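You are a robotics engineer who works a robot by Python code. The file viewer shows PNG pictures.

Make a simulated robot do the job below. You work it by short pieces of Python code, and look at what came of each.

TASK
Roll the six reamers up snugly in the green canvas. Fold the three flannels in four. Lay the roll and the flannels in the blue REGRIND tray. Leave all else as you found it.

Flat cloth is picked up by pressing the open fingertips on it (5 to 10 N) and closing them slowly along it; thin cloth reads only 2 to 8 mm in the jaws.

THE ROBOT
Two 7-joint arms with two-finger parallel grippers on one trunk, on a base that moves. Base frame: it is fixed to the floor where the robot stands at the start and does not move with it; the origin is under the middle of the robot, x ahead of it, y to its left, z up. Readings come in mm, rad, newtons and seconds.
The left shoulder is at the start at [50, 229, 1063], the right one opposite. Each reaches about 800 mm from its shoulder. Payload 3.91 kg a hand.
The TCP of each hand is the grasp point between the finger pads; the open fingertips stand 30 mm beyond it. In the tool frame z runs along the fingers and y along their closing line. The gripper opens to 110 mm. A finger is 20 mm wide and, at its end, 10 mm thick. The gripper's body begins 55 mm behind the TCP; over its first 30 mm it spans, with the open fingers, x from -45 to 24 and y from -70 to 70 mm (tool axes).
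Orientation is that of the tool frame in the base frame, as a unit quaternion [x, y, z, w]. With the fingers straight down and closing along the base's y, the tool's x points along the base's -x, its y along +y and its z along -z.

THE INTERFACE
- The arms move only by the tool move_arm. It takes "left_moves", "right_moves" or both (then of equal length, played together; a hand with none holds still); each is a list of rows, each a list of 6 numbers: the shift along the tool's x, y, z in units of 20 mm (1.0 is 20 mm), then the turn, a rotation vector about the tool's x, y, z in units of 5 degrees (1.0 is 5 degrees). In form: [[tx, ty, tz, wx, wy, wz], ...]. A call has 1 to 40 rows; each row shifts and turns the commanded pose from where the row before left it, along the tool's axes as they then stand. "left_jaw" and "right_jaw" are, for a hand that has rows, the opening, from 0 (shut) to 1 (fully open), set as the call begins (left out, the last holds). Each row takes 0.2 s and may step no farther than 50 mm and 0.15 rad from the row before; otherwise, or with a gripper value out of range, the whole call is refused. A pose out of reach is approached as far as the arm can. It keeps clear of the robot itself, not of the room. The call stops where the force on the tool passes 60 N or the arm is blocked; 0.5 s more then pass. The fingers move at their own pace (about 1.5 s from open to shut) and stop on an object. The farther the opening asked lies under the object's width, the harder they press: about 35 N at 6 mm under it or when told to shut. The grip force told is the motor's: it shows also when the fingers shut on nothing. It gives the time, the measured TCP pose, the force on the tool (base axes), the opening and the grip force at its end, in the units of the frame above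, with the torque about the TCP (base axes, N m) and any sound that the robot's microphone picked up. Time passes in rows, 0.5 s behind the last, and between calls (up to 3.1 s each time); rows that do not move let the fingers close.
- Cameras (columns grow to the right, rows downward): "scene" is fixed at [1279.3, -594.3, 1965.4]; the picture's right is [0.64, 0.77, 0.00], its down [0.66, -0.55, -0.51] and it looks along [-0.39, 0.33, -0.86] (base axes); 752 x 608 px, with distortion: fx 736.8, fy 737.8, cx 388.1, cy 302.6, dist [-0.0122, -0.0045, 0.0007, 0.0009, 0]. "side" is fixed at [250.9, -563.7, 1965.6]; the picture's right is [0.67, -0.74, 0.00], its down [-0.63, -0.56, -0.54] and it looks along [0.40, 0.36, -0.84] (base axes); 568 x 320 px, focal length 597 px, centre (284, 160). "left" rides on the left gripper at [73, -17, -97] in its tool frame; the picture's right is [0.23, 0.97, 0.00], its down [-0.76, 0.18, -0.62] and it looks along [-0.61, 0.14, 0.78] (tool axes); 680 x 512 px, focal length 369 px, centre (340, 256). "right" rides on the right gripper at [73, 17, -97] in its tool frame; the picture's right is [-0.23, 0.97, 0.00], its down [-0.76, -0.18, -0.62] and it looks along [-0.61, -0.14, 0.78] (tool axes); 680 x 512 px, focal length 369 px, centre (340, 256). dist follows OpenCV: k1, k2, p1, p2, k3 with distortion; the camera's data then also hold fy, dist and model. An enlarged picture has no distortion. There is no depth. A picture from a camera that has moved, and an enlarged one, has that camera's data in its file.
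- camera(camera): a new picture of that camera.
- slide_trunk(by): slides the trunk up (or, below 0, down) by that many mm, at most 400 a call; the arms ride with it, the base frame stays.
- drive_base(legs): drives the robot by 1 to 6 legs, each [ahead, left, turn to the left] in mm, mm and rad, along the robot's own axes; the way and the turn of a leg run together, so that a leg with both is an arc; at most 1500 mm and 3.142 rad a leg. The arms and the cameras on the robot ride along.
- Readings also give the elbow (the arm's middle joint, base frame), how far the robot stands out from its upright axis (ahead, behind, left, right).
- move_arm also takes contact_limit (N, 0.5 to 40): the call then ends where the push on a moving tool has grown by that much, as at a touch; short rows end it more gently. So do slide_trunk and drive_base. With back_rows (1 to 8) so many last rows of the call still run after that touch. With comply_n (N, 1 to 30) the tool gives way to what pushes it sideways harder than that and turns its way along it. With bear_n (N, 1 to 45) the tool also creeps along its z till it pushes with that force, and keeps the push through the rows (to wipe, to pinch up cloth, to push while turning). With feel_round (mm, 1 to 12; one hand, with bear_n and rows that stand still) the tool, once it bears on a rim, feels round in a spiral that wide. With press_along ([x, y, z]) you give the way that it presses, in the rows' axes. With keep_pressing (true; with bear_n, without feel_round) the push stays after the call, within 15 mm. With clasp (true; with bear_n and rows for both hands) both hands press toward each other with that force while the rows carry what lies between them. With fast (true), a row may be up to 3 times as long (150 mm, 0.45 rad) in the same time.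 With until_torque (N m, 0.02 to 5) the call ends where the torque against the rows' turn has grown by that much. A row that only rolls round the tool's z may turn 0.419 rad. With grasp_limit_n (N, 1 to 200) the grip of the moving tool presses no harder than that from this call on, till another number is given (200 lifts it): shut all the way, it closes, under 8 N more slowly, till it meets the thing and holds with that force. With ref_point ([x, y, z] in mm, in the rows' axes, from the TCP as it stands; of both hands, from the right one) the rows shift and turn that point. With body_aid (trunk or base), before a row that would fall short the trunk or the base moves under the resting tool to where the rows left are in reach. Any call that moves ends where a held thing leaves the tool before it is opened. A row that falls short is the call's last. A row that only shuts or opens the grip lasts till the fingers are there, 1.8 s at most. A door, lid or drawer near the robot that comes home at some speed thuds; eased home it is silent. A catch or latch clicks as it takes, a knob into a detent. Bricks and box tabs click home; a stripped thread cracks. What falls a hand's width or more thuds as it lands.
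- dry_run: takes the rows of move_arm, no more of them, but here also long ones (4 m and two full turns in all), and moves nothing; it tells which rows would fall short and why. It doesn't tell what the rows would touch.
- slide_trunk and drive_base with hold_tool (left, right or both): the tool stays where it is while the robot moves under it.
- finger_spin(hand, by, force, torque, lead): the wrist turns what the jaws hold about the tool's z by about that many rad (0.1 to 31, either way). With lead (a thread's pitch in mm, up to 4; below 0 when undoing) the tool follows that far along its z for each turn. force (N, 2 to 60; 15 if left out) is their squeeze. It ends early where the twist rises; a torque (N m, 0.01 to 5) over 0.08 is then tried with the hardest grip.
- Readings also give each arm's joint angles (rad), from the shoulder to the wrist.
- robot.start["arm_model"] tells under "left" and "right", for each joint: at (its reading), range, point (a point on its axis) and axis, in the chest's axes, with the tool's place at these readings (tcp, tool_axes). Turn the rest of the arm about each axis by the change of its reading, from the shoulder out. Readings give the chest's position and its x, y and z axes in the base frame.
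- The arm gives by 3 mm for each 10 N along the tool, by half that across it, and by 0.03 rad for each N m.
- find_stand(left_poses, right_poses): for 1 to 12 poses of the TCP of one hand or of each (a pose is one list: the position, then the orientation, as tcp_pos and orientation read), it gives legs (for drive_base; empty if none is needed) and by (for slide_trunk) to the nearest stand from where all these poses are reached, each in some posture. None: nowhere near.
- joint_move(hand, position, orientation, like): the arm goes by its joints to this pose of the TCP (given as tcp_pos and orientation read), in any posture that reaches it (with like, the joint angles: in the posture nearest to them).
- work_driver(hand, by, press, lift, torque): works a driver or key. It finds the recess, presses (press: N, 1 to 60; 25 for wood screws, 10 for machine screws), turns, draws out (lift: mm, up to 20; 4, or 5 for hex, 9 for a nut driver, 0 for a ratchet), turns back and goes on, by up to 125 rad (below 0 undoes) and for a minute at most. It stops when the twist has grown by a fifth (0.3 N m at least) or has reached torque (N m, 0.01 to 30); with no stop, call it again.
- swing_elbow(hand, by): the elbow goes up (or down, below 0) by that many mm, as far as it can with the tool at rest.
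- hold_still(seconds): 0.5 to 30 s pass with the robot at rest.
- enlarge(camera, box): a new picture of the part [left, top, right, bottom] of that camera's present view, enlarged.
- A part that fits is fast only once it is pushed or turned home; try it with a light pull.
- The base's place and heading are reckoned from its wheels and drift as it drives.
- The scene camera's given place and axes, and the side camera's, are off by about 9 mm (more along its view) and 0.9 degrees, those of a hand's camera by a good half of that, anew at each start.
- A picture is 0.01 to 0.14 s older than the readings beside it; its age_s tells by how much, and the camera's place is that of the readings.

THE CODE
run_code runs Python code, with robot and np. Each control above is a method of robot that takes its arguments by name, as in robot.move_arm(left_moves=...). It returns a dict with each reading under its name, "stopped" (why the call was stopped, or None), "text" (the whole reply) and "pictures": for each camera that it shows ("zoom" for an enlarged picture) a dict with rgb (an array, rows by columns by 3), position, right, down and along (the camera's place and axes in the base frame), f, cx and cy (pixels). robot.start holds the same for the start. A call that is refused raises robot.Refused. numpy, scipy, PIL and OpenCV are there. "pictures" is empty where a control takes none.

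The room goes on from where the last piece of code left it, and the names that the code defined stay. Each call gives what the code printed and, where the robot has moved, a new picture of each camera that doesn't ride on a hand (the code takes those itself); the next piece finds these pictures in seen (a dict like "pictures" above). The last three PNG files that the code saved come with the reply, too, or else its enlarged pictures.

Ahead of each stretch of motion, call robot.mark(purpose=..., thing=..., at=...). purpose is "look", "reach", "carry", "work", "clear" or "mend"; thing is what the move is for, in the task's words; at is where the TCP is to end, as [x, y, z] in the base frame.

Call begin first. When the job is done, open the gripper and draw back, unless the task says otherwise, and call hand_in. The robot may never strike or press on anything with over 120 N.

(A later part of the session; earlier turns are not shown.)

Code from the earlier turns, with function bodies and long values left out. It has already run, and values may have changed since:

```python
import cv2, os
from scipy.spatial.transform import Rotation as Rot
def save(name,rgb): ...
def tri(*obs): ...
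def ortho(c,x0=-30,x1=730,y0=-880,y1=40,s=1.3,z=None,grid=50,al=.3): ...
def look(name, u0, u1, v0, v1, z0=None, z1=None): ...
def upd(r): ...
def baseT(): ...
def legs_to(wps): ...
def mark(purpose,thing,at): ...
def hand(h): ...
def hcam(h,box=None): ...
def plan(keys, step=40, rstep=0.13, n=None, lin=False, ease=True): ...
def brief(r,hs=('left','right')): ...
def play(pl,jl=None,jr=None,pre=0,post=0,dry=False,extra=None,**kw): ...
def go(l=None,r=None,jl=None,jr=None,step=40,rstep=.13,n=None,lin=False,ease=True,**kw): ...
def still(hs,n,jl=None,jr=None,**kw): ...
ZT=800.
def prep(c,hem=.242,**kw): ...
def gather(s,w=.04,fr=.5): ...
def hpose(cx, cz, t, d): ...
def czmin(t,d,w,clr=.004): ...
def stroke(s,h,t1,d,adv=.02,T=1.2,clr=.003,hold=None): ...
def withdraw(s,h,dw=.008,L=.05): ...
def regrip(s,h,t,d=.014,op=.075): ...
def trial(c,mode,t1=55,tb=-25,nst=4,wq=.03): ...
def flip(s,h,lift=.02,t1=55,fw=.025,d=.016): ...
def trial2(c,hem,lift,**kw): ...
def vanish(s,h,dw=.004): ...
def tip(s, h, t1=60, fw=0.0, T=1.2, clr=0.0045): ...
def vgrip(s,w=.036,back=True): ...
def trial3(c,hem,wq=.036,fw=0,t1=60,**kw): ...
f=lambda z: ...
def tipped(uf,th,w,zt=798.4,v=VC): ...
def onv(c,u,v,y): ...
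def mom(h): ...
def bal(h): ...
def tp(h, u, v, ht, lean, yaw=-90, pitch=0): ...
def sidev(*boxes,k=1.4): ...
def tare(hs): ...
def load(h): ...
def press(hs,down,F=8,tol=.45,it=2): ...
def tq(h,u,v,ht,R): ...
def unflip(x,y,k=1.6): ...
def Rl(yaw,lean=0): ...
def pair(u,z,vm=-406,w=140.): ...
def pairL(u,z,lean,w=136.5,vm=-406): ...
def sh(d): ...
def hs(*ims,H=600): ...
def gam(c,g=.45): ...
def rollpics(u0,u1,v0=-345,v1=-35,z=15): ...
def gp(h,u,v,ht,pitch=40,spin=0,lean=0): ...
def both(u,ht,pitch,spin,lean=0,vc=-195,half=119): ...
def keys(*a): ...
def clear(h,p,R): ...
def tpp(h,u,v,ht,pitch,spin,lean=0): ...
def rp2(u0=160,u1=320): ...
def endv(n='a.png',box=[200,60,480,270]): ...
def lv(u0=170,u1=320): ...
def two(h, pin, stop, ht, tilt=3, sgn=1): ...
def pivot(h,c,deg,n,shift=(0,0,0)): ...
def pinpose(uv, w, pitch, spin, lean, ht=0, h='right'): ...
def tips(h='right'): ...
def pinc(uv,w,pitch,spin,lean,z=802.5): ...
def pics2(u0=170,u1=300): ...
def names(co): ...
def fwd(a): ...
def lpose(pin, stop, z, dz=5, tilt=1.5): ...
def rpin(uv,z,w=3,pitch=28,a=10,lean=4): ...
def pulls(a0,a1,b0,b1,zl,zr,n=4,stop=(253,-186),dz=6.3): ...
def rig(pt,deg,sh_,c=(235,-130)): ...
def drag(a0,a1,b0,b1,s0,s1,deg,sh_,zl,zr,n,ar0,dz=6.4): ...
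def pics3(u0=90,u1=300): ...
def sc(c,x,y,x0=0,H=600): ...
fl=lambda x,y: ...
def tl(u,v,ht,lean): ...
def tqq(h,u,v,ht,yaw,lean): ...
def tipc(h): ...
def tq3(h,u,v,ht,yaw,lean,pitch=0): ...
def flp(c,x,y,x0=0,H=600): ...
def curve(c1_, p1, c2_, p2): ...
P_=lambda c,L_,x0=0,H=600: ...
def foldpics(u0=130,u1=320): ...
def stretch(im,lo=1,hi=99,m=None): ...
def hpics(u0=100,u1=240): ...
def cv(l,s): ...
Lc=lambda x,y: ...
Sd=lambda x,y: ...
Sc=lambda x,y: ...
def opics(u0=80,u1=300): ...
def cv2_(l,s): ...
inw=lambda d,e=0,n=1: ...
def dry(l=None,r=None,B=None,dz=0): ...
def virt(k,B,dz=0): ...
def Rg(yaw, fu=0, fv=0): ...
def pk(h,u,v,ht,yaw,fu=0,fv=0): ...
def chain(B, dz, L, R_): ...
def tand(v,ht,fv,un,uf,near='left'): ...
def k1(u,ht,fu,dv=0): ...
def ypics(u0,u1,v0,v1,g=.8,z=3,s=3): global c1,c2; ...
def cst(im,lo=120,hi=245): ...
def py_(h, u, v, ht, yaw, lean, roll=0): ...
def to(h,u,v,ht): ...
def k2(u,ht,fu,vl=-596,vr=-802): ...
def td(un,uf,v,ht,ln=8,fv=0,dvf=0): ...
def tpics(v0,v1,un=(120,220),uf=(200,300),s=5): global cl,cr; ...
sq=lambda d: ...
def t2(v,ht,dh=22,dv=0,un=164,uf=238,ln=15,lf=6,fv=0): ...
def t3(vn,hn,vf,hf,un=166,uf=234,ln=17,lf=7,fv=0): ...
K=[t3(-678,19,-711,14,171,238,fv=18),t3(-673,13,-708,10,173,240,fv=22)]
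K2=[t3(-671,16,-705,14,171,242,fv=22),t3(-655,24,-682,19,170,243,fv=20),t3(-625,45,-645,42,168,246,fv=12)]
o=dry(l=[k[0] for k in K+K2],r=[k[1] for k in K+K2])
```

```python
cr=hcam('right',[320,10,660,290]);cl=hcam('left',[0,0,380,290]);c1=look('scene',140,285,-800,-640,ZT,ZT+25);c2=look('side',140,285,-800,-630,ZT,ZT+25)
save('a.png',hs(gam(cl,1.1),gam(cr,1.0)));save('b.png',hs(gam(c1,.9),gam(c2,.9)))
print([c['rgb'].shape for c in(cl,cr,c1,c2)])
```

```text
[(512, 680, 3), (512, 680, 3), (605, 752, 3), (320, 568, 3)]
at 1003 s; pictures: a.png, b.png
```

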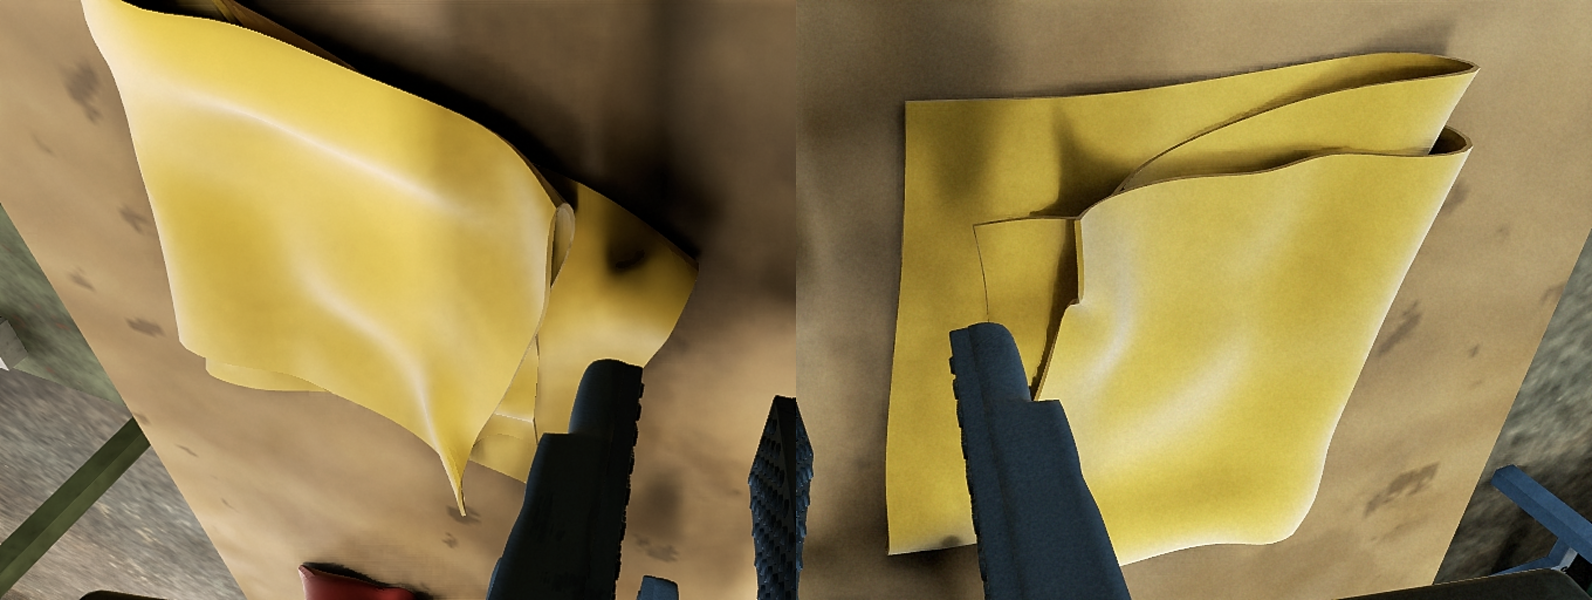

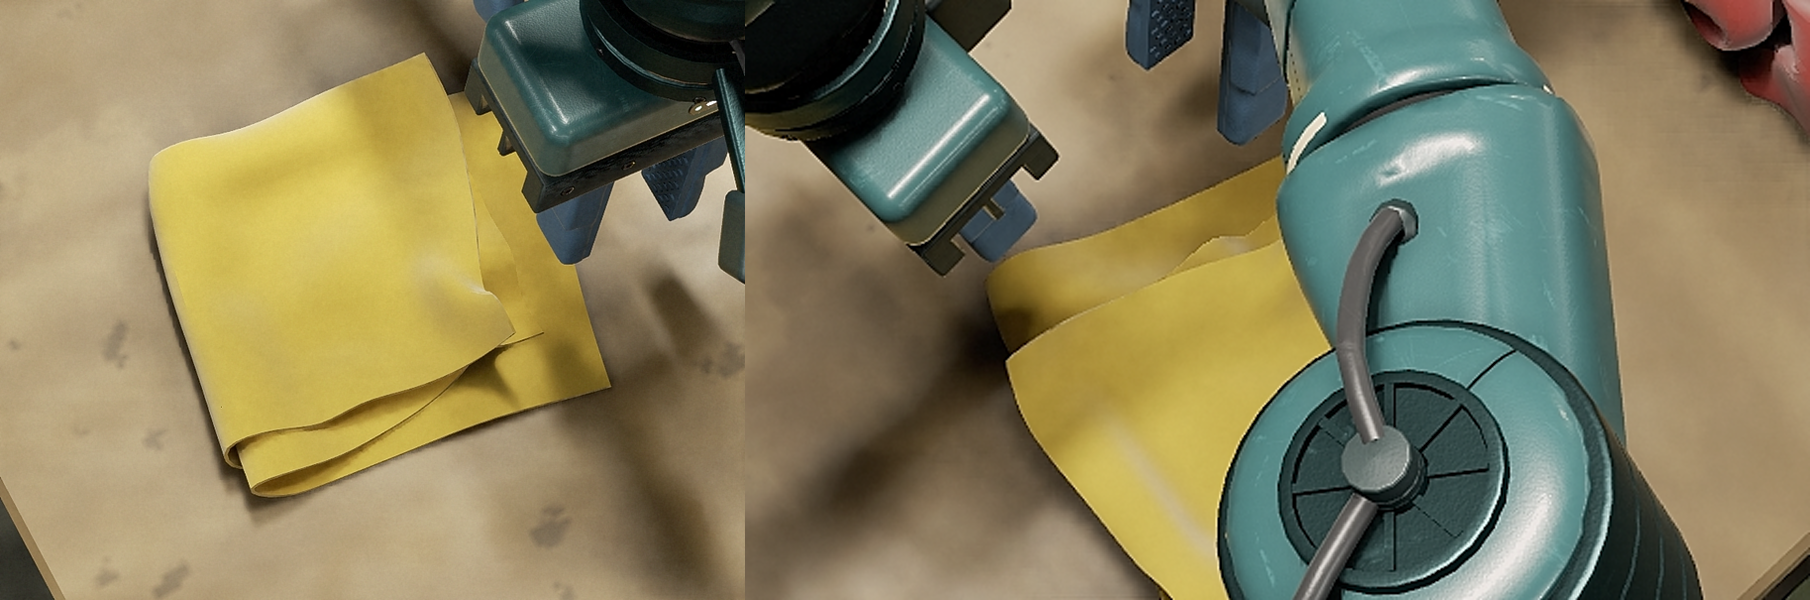

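```python
for n,o in [('L2 corner',(sc(c1,610,387),sc(cr,906,101,796))),('L3 corner',(sc(c1,543,333),sc(cr,975,226,796))),('L4 corner',(sc(c1,514,332),sc(cr,1076,218,796),sc(cl,463,515))),
 ('upper near corner',(sc(c1,424,53),sc(c2,1006,360,745),sc(cl,565,205))),('lower near corner',(sc(c2,988,275,745),sc(cl,697,268))),('fold far inner',(sc(c1,250,487),sc(cr,1477,68,796))),('fold far outer',(sc(c1,225,452),sc(cr,1470,146,796)))]:
    p,e=tri(*o);print(n,np.round(p-[0,0,ZT]),e)
```

```text
L2 corner [ 275. -669.   -5.] [0.9, 0.9]
L3 corner [ 248. -679.    0.] [1.2, 1.2]
L4 corner [ 257. -690.   30.] [0.9, 0.9, 0.5]
upper near corner [ 148. -665.   23.] [1.5, 1.3, 1.5]
lower near corner [ 168. -638.    2.] [1.9, 1.9]
fold far inner [ 252. -786.   12.] [0.7, 0.7]
fold far outer [ 237. -787.   14.] [1.4, 1.4]
at 1003 s; pictures: none, as the robot has not moved
```

```python
c1=look('scene',365,560,-810,-625,ZT,ZT+40);c2=look('side',365,560,-810,-625,ZT,ZT+40)
save('a.png',hs(gam(c1,.75),gam(c2,.75)))
save('b.png',np.hstack([gam({'rgb':ortho(c,350,580,-830,-610,4,ZT+3,10,.1)},.75) for c in(c1,c2)]))
w1=look('scene',380,570,-590,-365,ZT,ZT+40);w2=look('side',380,570,-590,-365,ZT,ZT+40)
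save('c.png',hs(gam(w1,1.8),gam(w2,1.8)))
```

```text
at 1003 s; pictures: a.png, b.png, c.png
```

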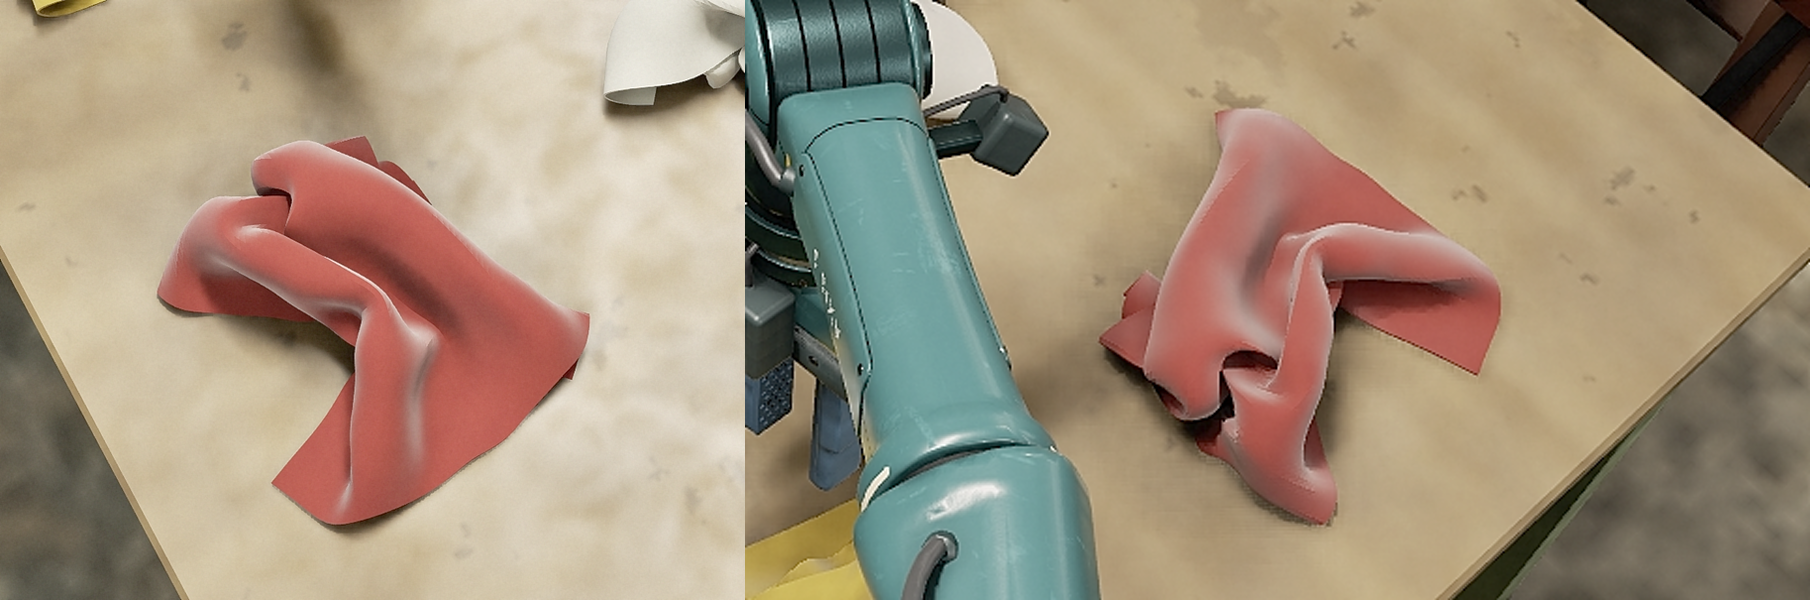

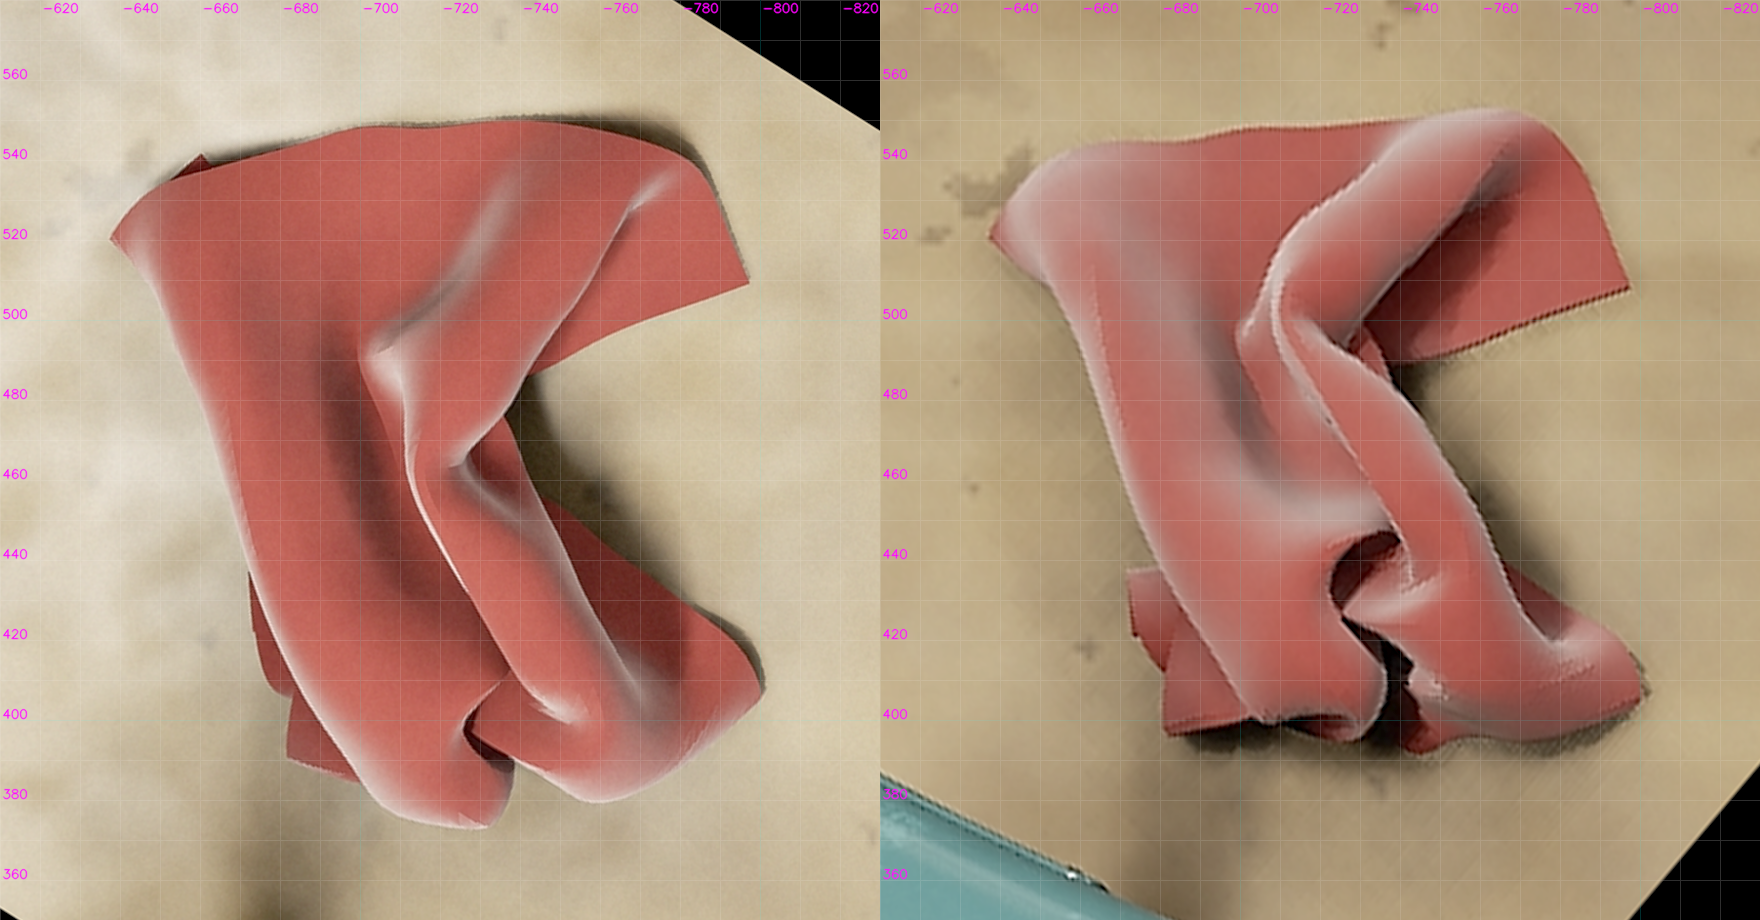

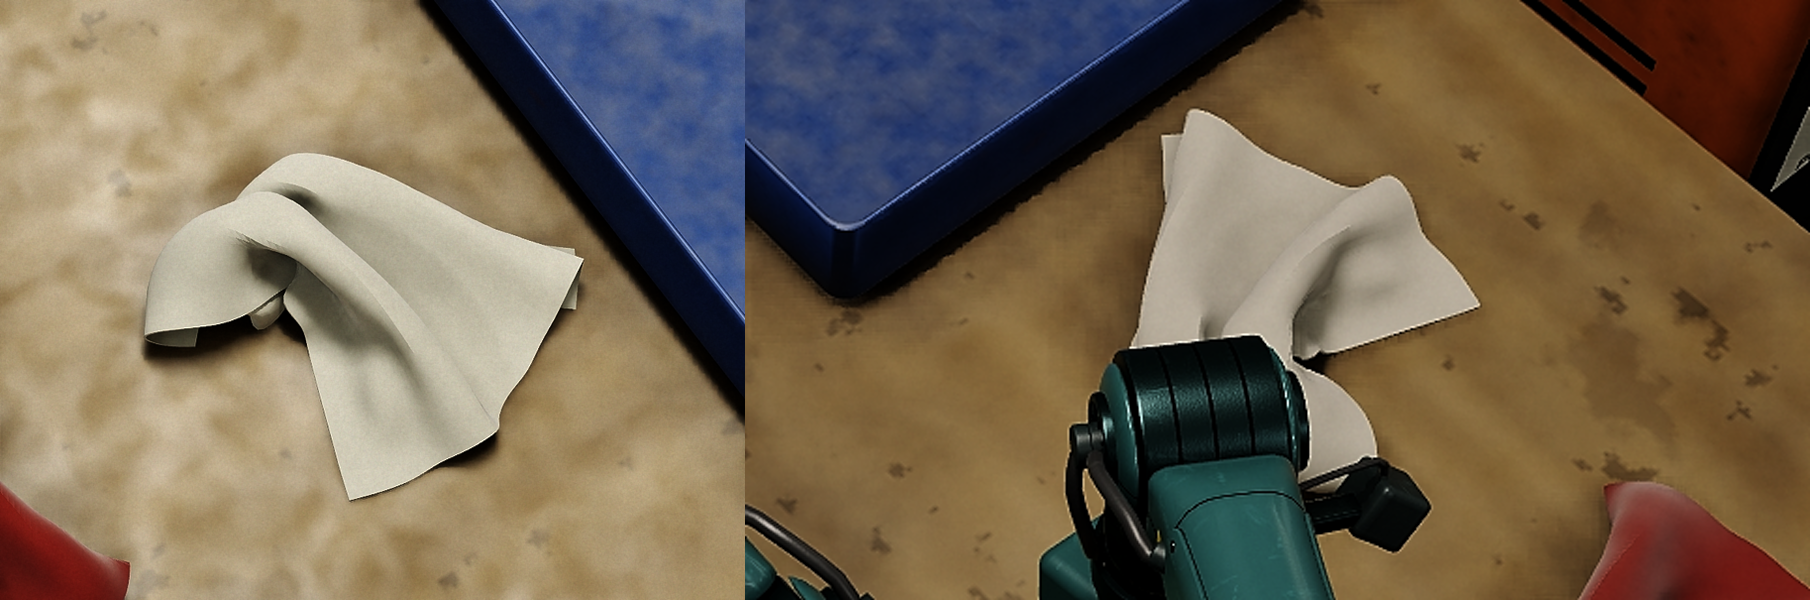

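```python
def tdd(v,ht,un=183,uf=277,ln=4,fv=0): return pk('left',un,v,ht,0,-ln,fv),pk('right',uf,v,ht,-180,ln,fv)
for B in [(-205,-490,0),(-225,-490,0),(-245,-490,0)]:
    K=[tdd(-490,60),tdd(-385,0),tdd(-490,115),tdd(-600,10,fv=-15)]
    print(B);dry(l=[k[0] for k in K],r=[k[1] for k in K],B=B)
    for ln in(18,24,30):
        dry(r=[py_('right',400,-780,80,-160,ln),py_('right',510,-775,0,-160,ln)],B=B)
```

```text
(-205, -490, 0)
4 rows: every row is in reach
2 rows: every row is in reach
2 rows: every row is in reach
2 rows: every row is in reach
(-225, -490, 0)
4 rows: every row is in reach
2 rows: right hand would fall short: row 2 (row 2: the arm is stretched; short by 17.0 mm and 0.0 rad; no clear posture reaches the last pose from here; it does with the base 100.0 mm ahead and 0.0 to the left; it does with the tool turned by [0.122, -0.506, 0.0] rad about the base axes; with body_aid the robot looks for a place from which the rows are in reach)
2 rows: every row is in reach
2 rows: every row is in reach
(-245, -490, 0)
4 rows: every row is in reach
2 rows: right hand would fall short: row 2 (row 2: the arm is stretched; short by 41.0 mm and 0.0 rad; no clear posture reaches the last pose from here; it does with the base 100.0 mm ahead and 0.0 to the left; with body_aid the robot looks for a place from which the rows are in reach)
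2 rows: right hand would fall short: row 2 (row 2: the arm is stretched; short by 19.0 mm and 0.0 rad; no clear posture reaches the last pose from here; it does with the base 100.0 mm ahead and 0.0 to the left; it does with the tool turned by [-0.244, -0.436, -0.157] rad about the base axes; with body_aid the robot looks for a place from which the rows are in reach)
2 rows: every row is in reach
at 1003 s; pictures: scene, side
```

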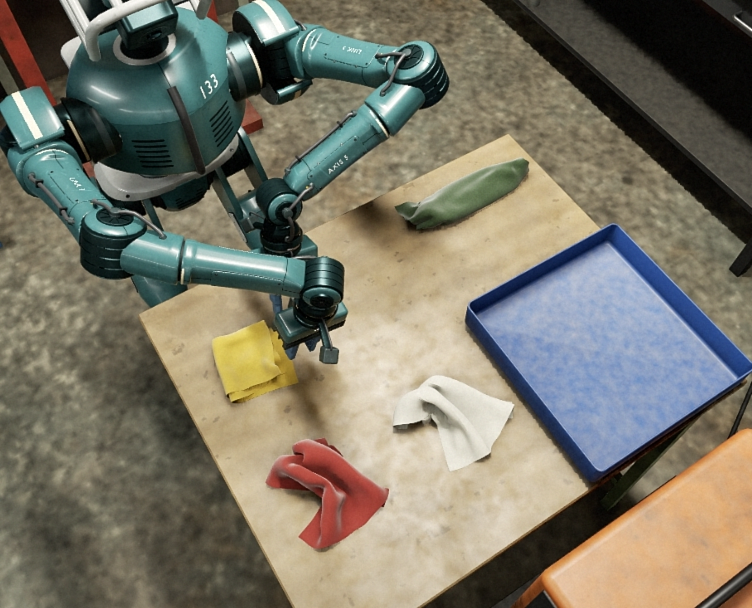

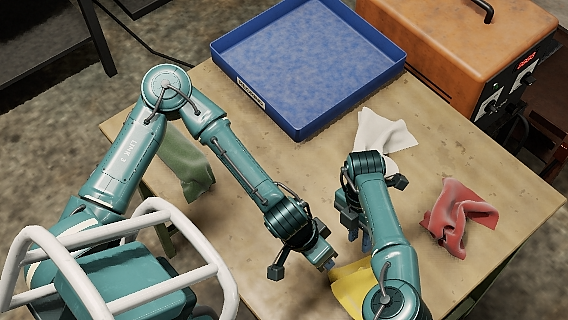

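```python
L=legs_to([(-210,-490,0)]);print(L)
mark('reach','red flannel',hand('right')[0]+[45,151,0])
r=upd(robot.drive_base(legs=L));brief(r,['left','right']);print(baseT())
cl=hcam('left');cr=hcam('right');c1=look('scene',120,480,-720,-330,ZT,ZT+10)
save('a.png',np.hstack([gam({'rgb':ortho(c,120,480,-720,-330,1.65,ZT+z,20,.1)},1.3) for c,z in((cl,-1),(cr,3),(c1,0))]))
```

```text
[[45.35473692515036, 151.26405675834675, 0.0007336325736116908]]
left [ 202.4 -471.   875.1] z [0.29, -0.21, -0.93] F [0.3 0.  0.6] w 24.0 g 0.1
right [ 292.6 -491.1  876.8] z [-0.12, -0.21, -0.97] F [-0.1 -0.2  0.3] w 28.2 g 0.0
t 1005.2 ['stops so far: 1']
[-210.1 -494.6    0. ]
at 1005 s; pictures: scene, side, a.png
```

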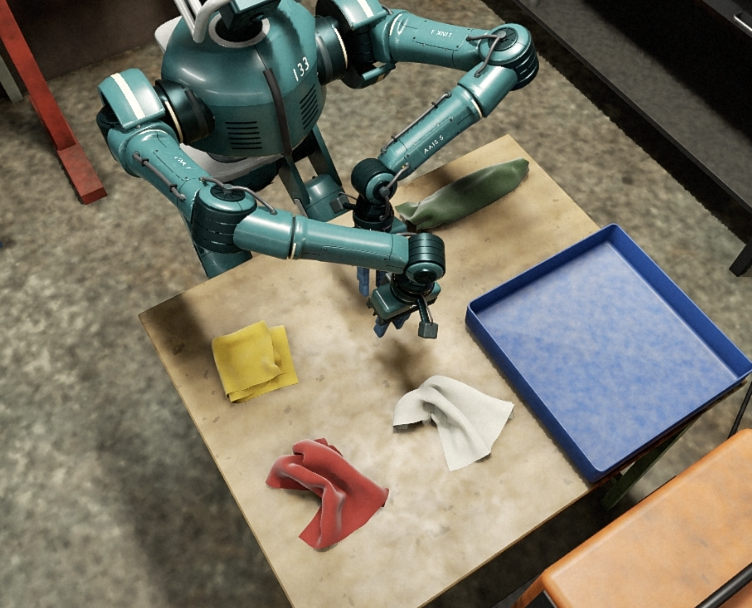

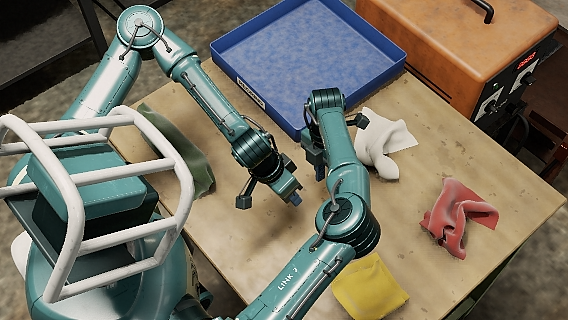

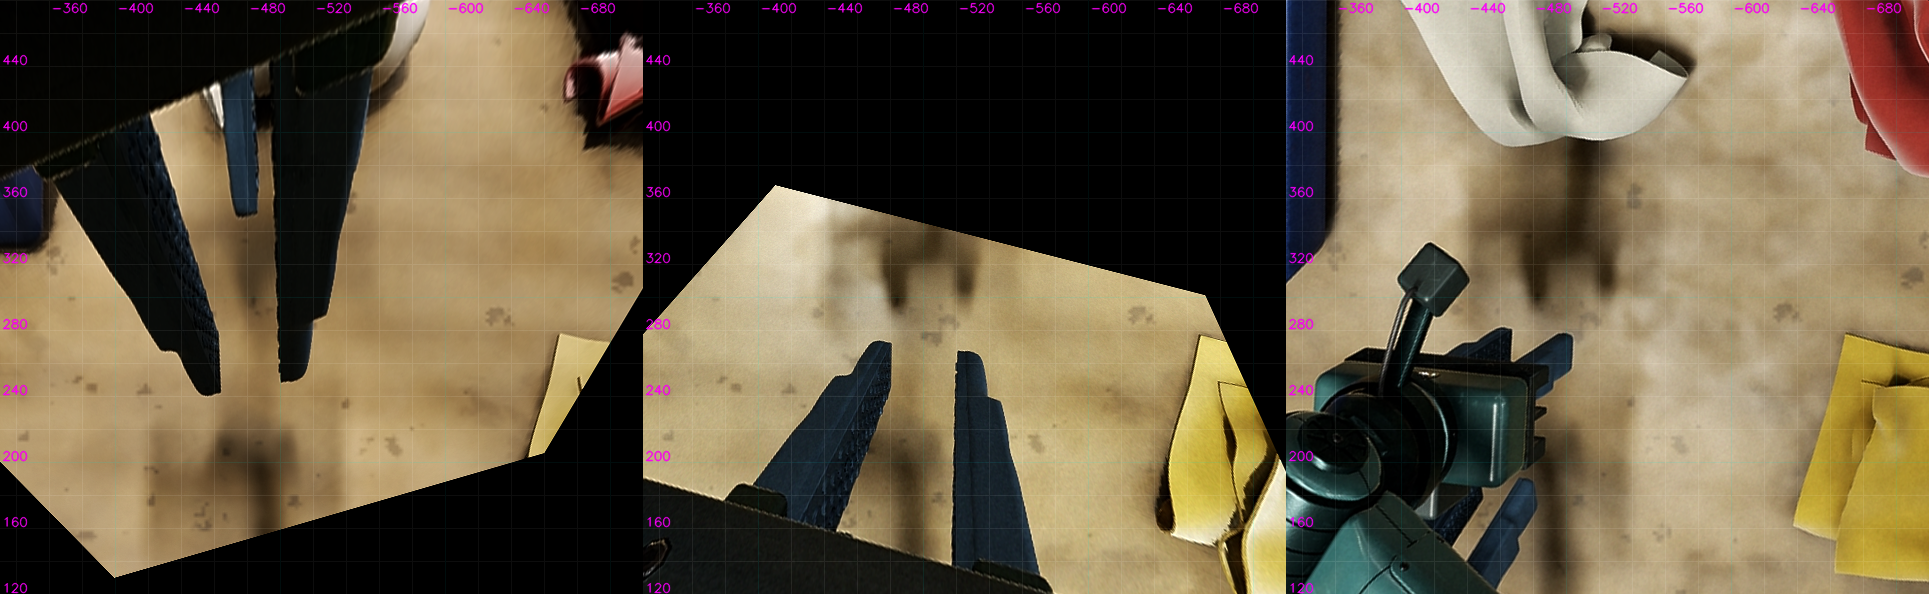

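```python
Kr=[pk('right',350,-590,85,-175,0,4),py_('right',460,-750,75,-165,14),py_('right',503,-778,30,-160,21)]
Kl=[pk('left',205,-450,75,-25,-12,20),pk('left',205,-410,120,-65,-5,35),pk('left',205,-390,135,-90,0,45)]
o=go(l=Kl,r=Kr,dry=True)
if 'every row' in o['text']:
    mark('reach','red flannel: free corner',Kr[-1][0])
    go(l=Kl,r=Kr,jl=28,jr=33,step=[40,40,25])
    print(tipc('right'))
    cr=hcam('right');c1=look('scene',470,560,-815,-720,ZT,ZT+30);c2=look('side',470,560,-815,-720,ZT,ZT+30)
    save('a.png',hs(gam(cr,.8),gam(c1,.8)))
    a=ortho(cr,460,570,-830,-710,6,ZT+4,10,.12);t=tipc('right')
    save('b.png',np.hstack([gam({'rgb':a},.8),gam({'rgb':ortho(c2,460,570,-830,-710,6,ZT+1,10,.12)},.8)]))
```

```text
15 rows: every row is in reach
left [ 204.6 -368.4  961.3] z [0.0, -0.71, -0.71] F [ 0.  -0.1  0.8] w 28.2 g 0.0
right [ 493.2 -780.8  863.9] z [0.34, 0.12, -0.93] F [-0.3 -0.1  0.3] w 33.3 g 0.1
t 1008.6 ["left joints allow a turn about the tool's z of: [2.269, -4.189]", "right joints allow a turn about the tool's z of: [3.316, -2.793]", 'stops so far: 1']
[ 503.4 -777.1   33.4]
at 1009 s; pictures: scene, side, a.png, b.png
```

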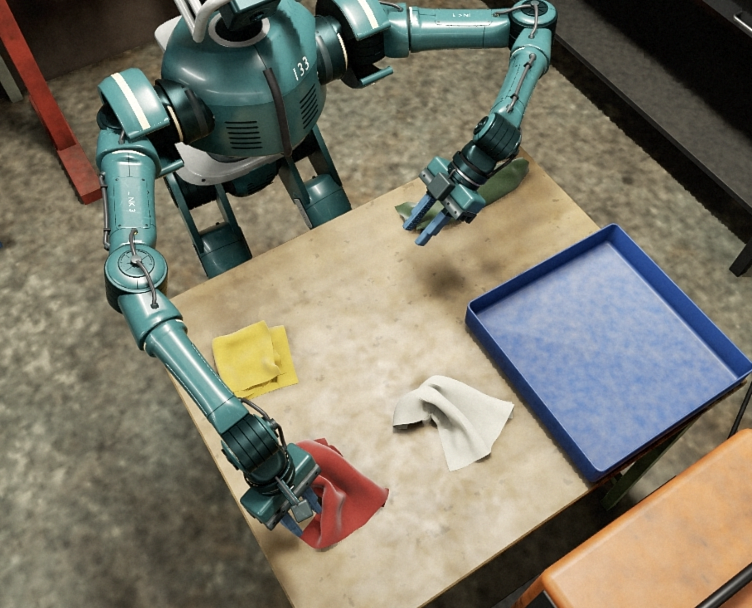

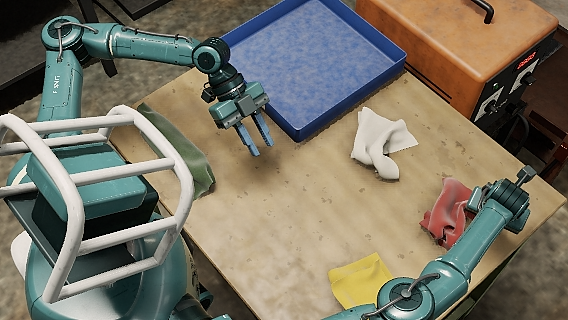

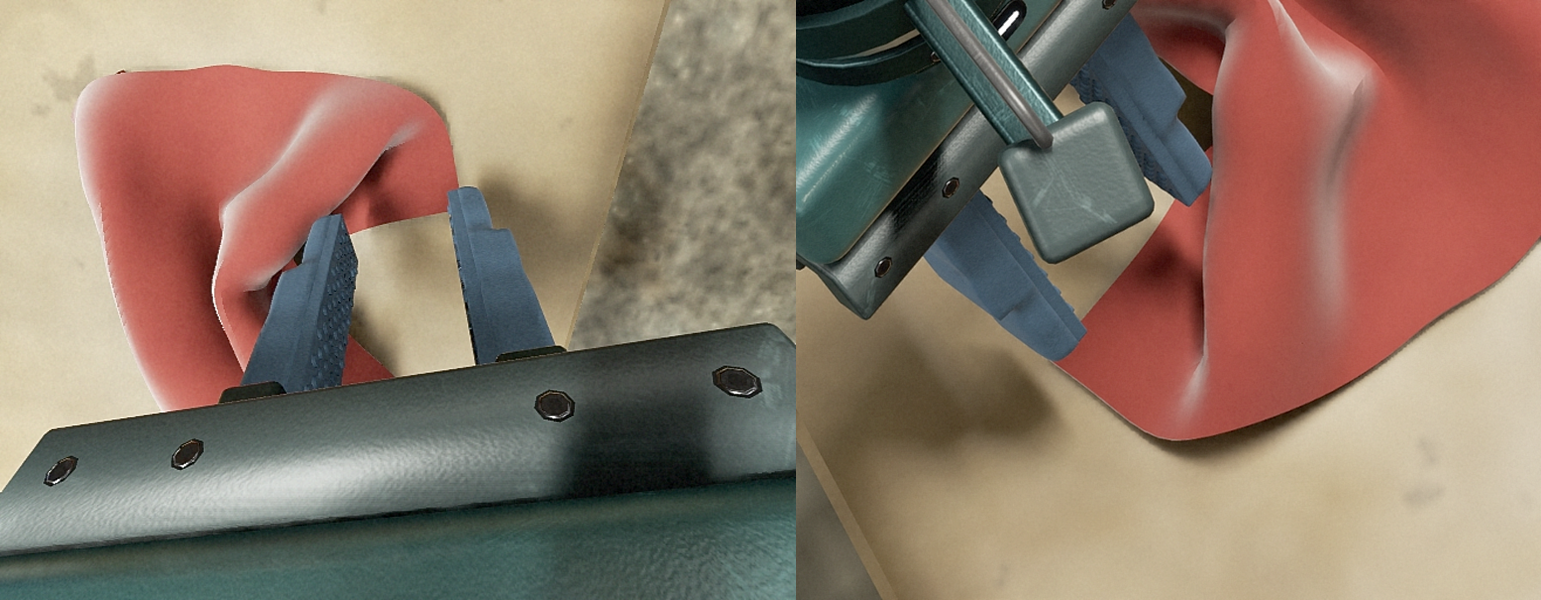

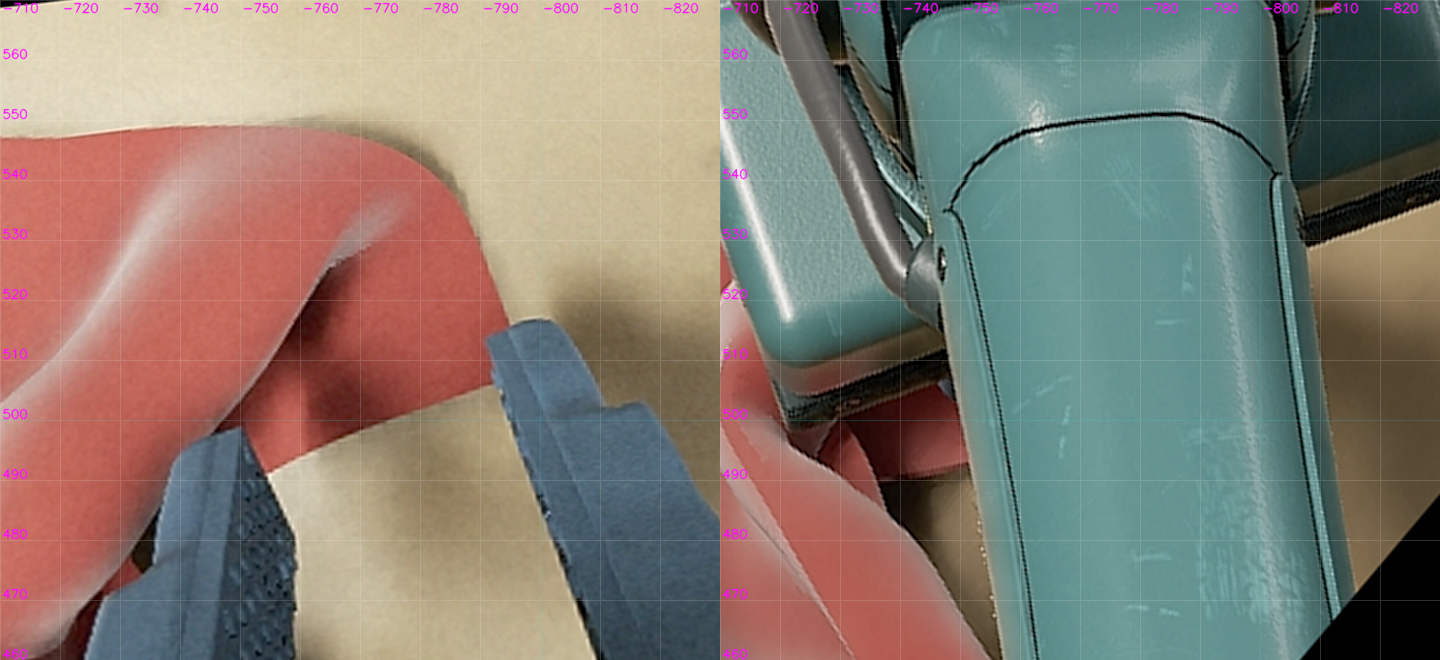

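```python
Kr=[py_('right',494,-778,12,-160,21),py_('right',499,-776,5,-160,21),py_('right',509,-771.5,4,-160,21)]
mark('reach','red flannel: free corner',Kr[-1][0])
go(r=Kr,step=[12,7,7])
press(['right'],4,F=7,it=1)
print(tipc('right'))
a=gam(hcam('right',[200,90,500,300]),.8)
still(['right'],6,jr=0,bear_n=7)
save('a.png',hs(a,gam(hcam('right',[200,90,500,300]),.8)))
```

```text
right [ 498.6 -774.6  837.9] z [0.34, 0.12, -0.93] F [-0.5 -0.4  0.3] w 33.3 g 0.1
t 1010.1 ["right joints allow a turn about the tool's z of: [3.316, -2.618]", 'stops so far: 1']
right [ 500.7 -774.3  835.4] z [0.34, 0.13, -0.93] F [-0.9 -0.8  7.3] w 33.0 g 0.0
t 1011.3 ["right joints allow a turn about the tool's z of: [3.316, -2.618]", 'stops so far: 1']
right balance 1.07 N 6.7 corr 0.48
right balance 0.85 N 6.6 corr 0.38
[ 511.  -770.6    4.8]
right [ 501.8 -772.7  835.3] z [0.33, 0.13, -0.93] F [-0.7  0.2  8. ] w 0.6 g 0.2
t 1018.4 ["right joints allow a turn about the tool's z of: [3.316, -2.618]", 'stops so far: 1']
at 1018 s; pictures: scene, side, a.png
```

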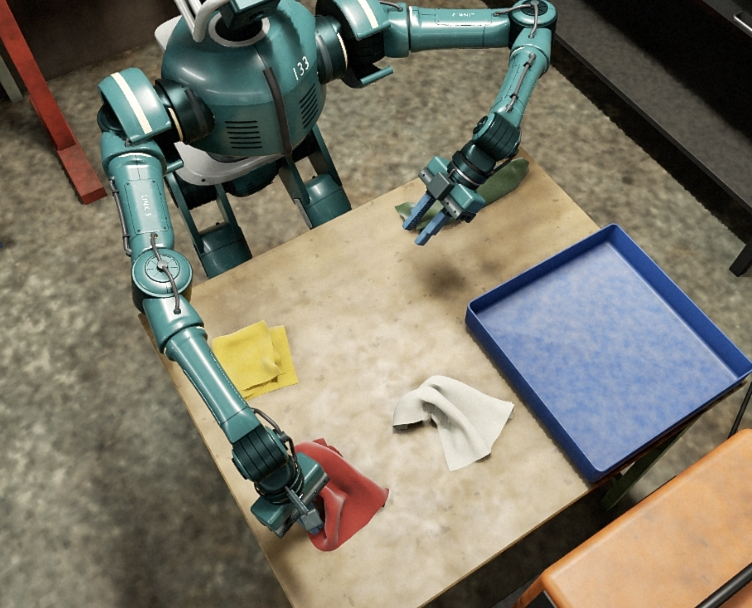

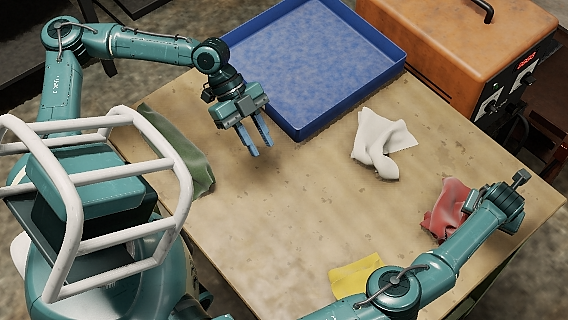

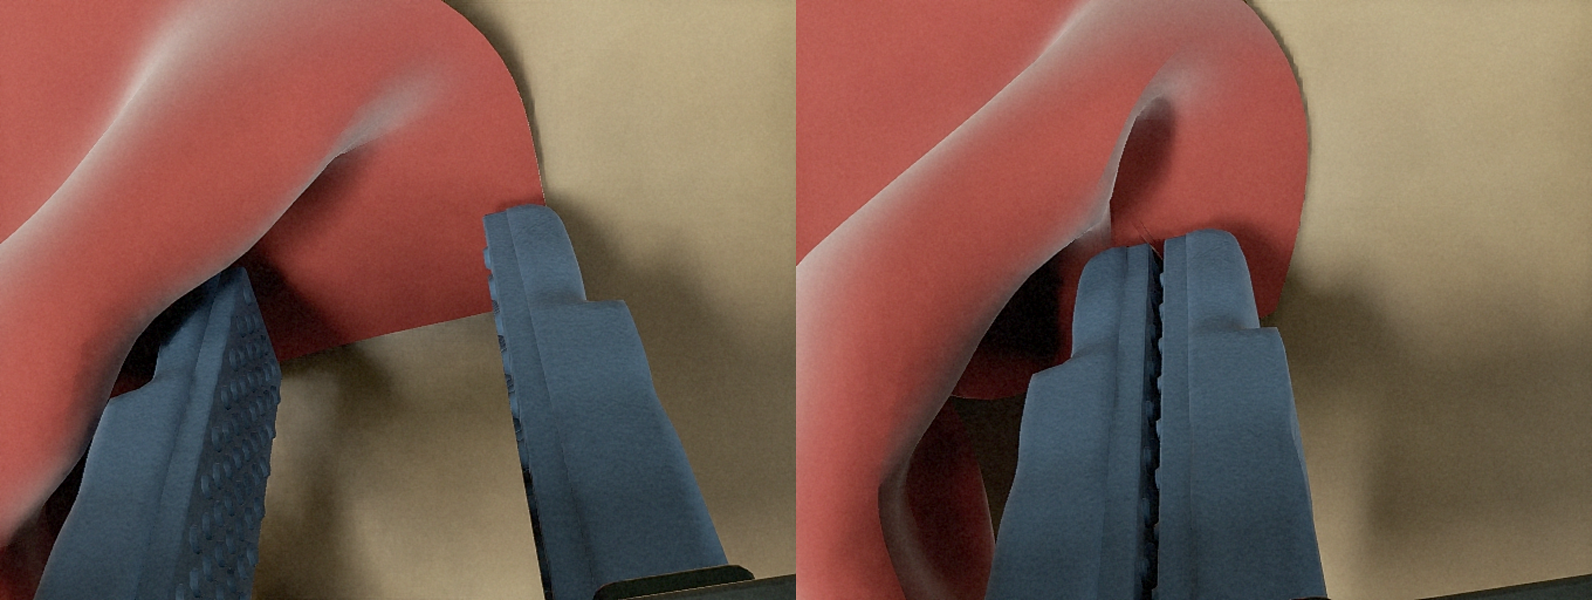

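```python
p,R=hand('right');R2=R@Rot.from_rotvec(np.radians([1.3,0,0])).as_matrix()
print(np.round([p+R2@[0,s*22,30] for s in(-1,1)],1),np.round([p+R@[0,s*22,30] for s in(-1,1)],1))
mark('mend','red flannel: free corner',p)
go(r=[(p+[-2,-2,6],R),(p+[-3,-9,9],R2)],jr=39,n=3)
print(tipc('right'))
cr=hcam('right');a=ortho(cr,460,570,-850,-730,6,ZT+4,10,.12)
p,R=hand('right')
for s in(-1,1):
    for x in(-9,9):
        for d in(19.5,29.5):
            t=p+R@[x,s*d,30];cv2.drawMarker(a,(int((-730-t[1])*6),int((570-t[0])*6)),(0,255,0),0,8,1)
save('b.png',hs(gam({'rgb':a},.8),gam(hcam('right',[200,90,500,300]),.8)))
```

```text
[[ 503.8 -747.4  808. ]
 [ 519.4 -788.6  806.6]] [[ 504.2 -748.   807.6]
 [ 519.5 -789.3  807.1]]
right [ 498.2 -783.6  840.1] z [0.33, 0.15, -0.93] F [-0.3 -0.2  0.7] w 38.7 g 0.1
t 1019.5 ["right joints allow a turn about the tool's z of: [3.316, -2.618]", 'stops so far: 1']
[ 507.9 -779.     9.6]
at 1019 s; pictures: scene, side, b.png
```

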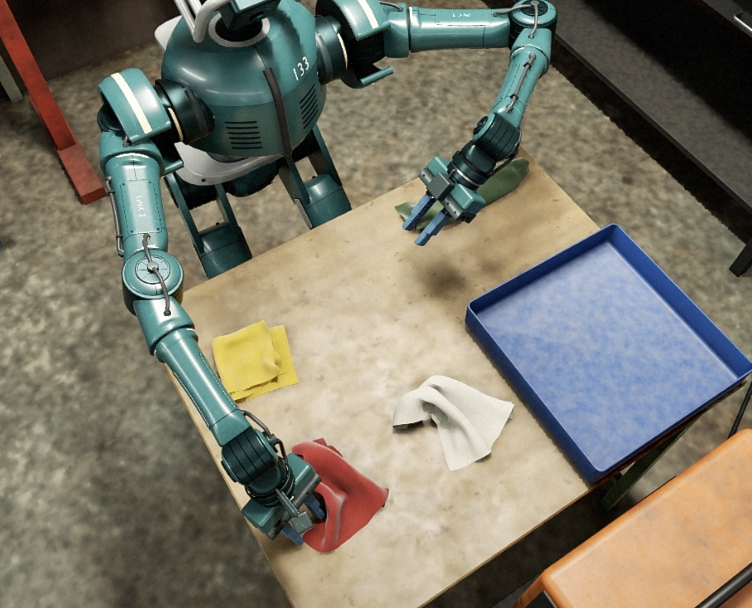

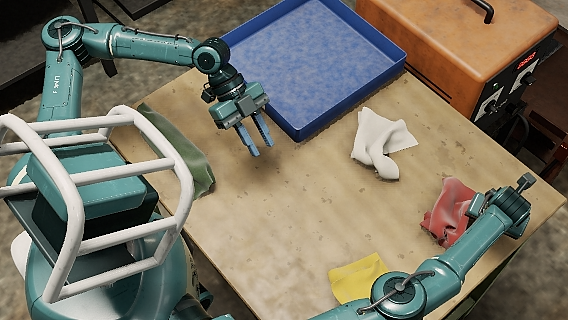

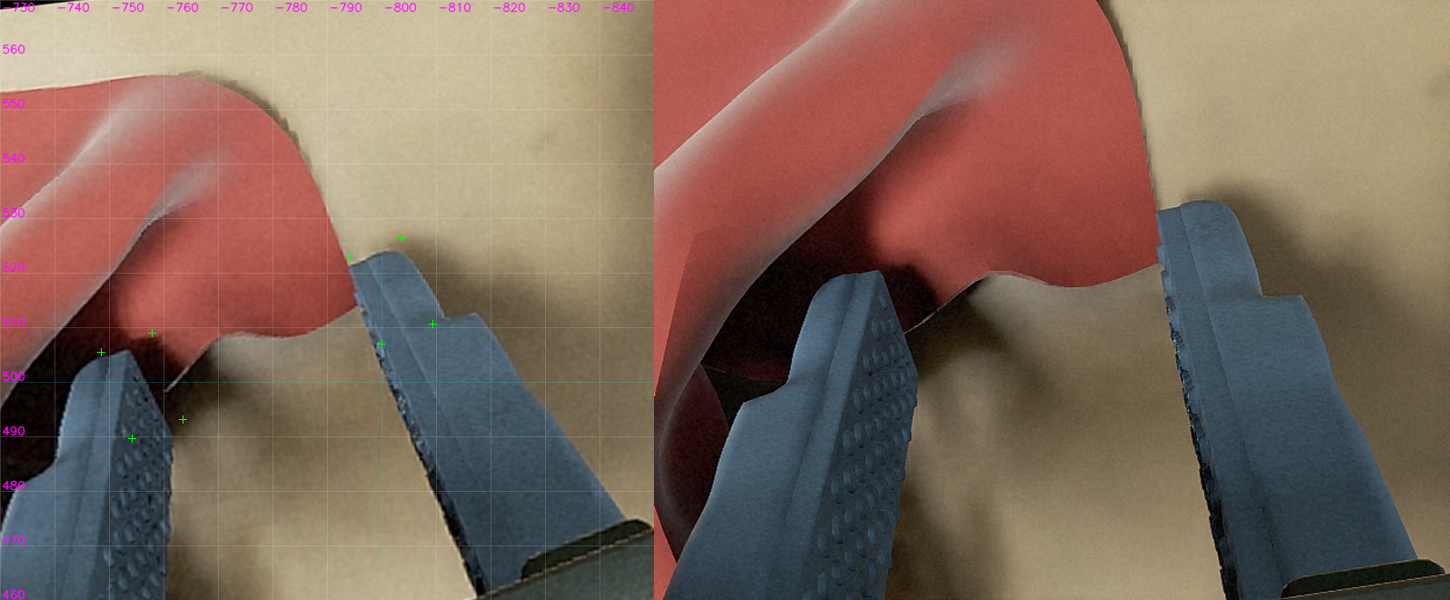

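```python
Kr=[py_('right',513,-771,6,-160,23,0),py_('right',517.5,-767.5,4,-160,24,0)]
Kr=[(p,R@Rot.from_rotvec(np.radians([.9,0,0])).as_matrix()) for p,R in Kr]
o=go(r=Kr+[(Kr[-1][0]+Kr[-1][1][:,2]*6,Kr[-1][1])],dry=True)
if 'every row' in o['text']:
    go(r=Kr,step=7)
    press(['right'],3,F=7,it=0)
    print(tipc('right'))
    save('a.png',gam(hcam('right',[200,90,500,300]),.8))
```

```text
2 rows: every row is in reach
right [ 506.3 -771.5  837.3] z [0.37, 0.16, -0.92] F [-0.1 -0.1  0.5] w 38.7 g 0.2
t 1020.4 ["right joints allow a turn about the tool's z of: [3.316, -2.618]", 'stops so far: 1']
right [ 508.9 -770.7  836.5] z [0.38, 0.15, -0.91] F [-1.7 -0.7  7.4] w 38.7 g 0.0
t 1021.5 ["right joints allow a turn about the tool's z of: [3.316, -2.618]", 'stops so far: 1']
right balance -0.77 N 7.0 corr -0.23
[ 520.2 -766.2    6.6]
at 1022 s; pictures: scene, side, a.png
```

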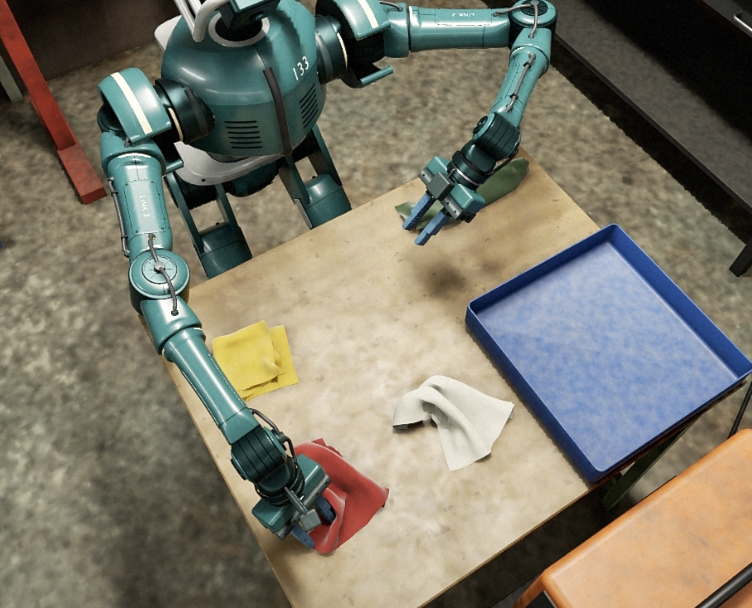

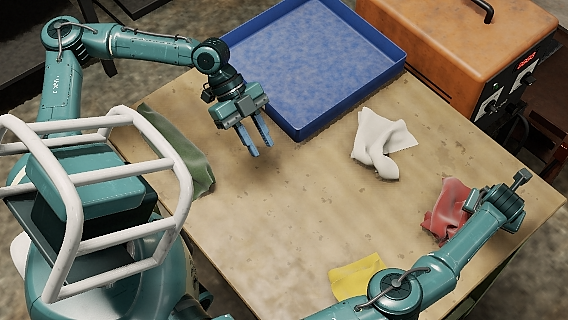

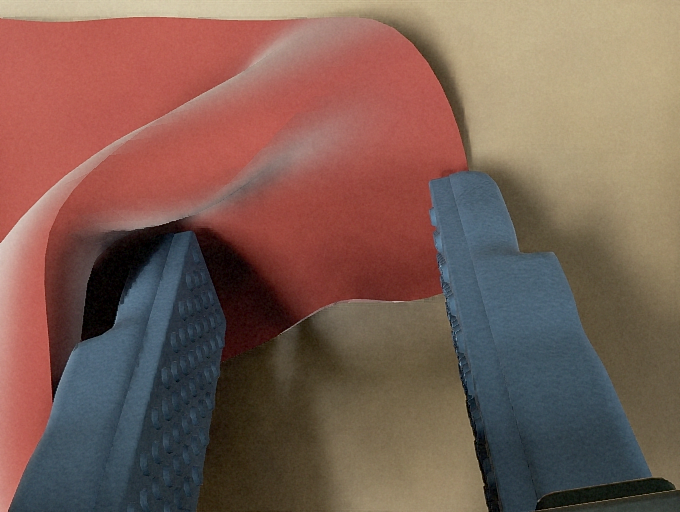

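```python
r=upd(robot.move_arm(right_moves=[[0,0,0,-.06,0,0]]+[[0]*6]*5,right_jaw=0,bear_n=7));brief(r,['right'])
save('a.png',gam(hcam('right',[200,90,500,300]),.8))
```

```text
right [ 509.4 -771.1  836.3] z [0.38, 0.15, -0.91] F [ 0.4 -0.9  7.3] w 2.7 g 13.2
t 1022.9 ["right joints allow a turn about the tool's z of: [3.316, -2.618]", 'stops so far: 1']
at 1023 s; pictures: scene, side, a.png
```

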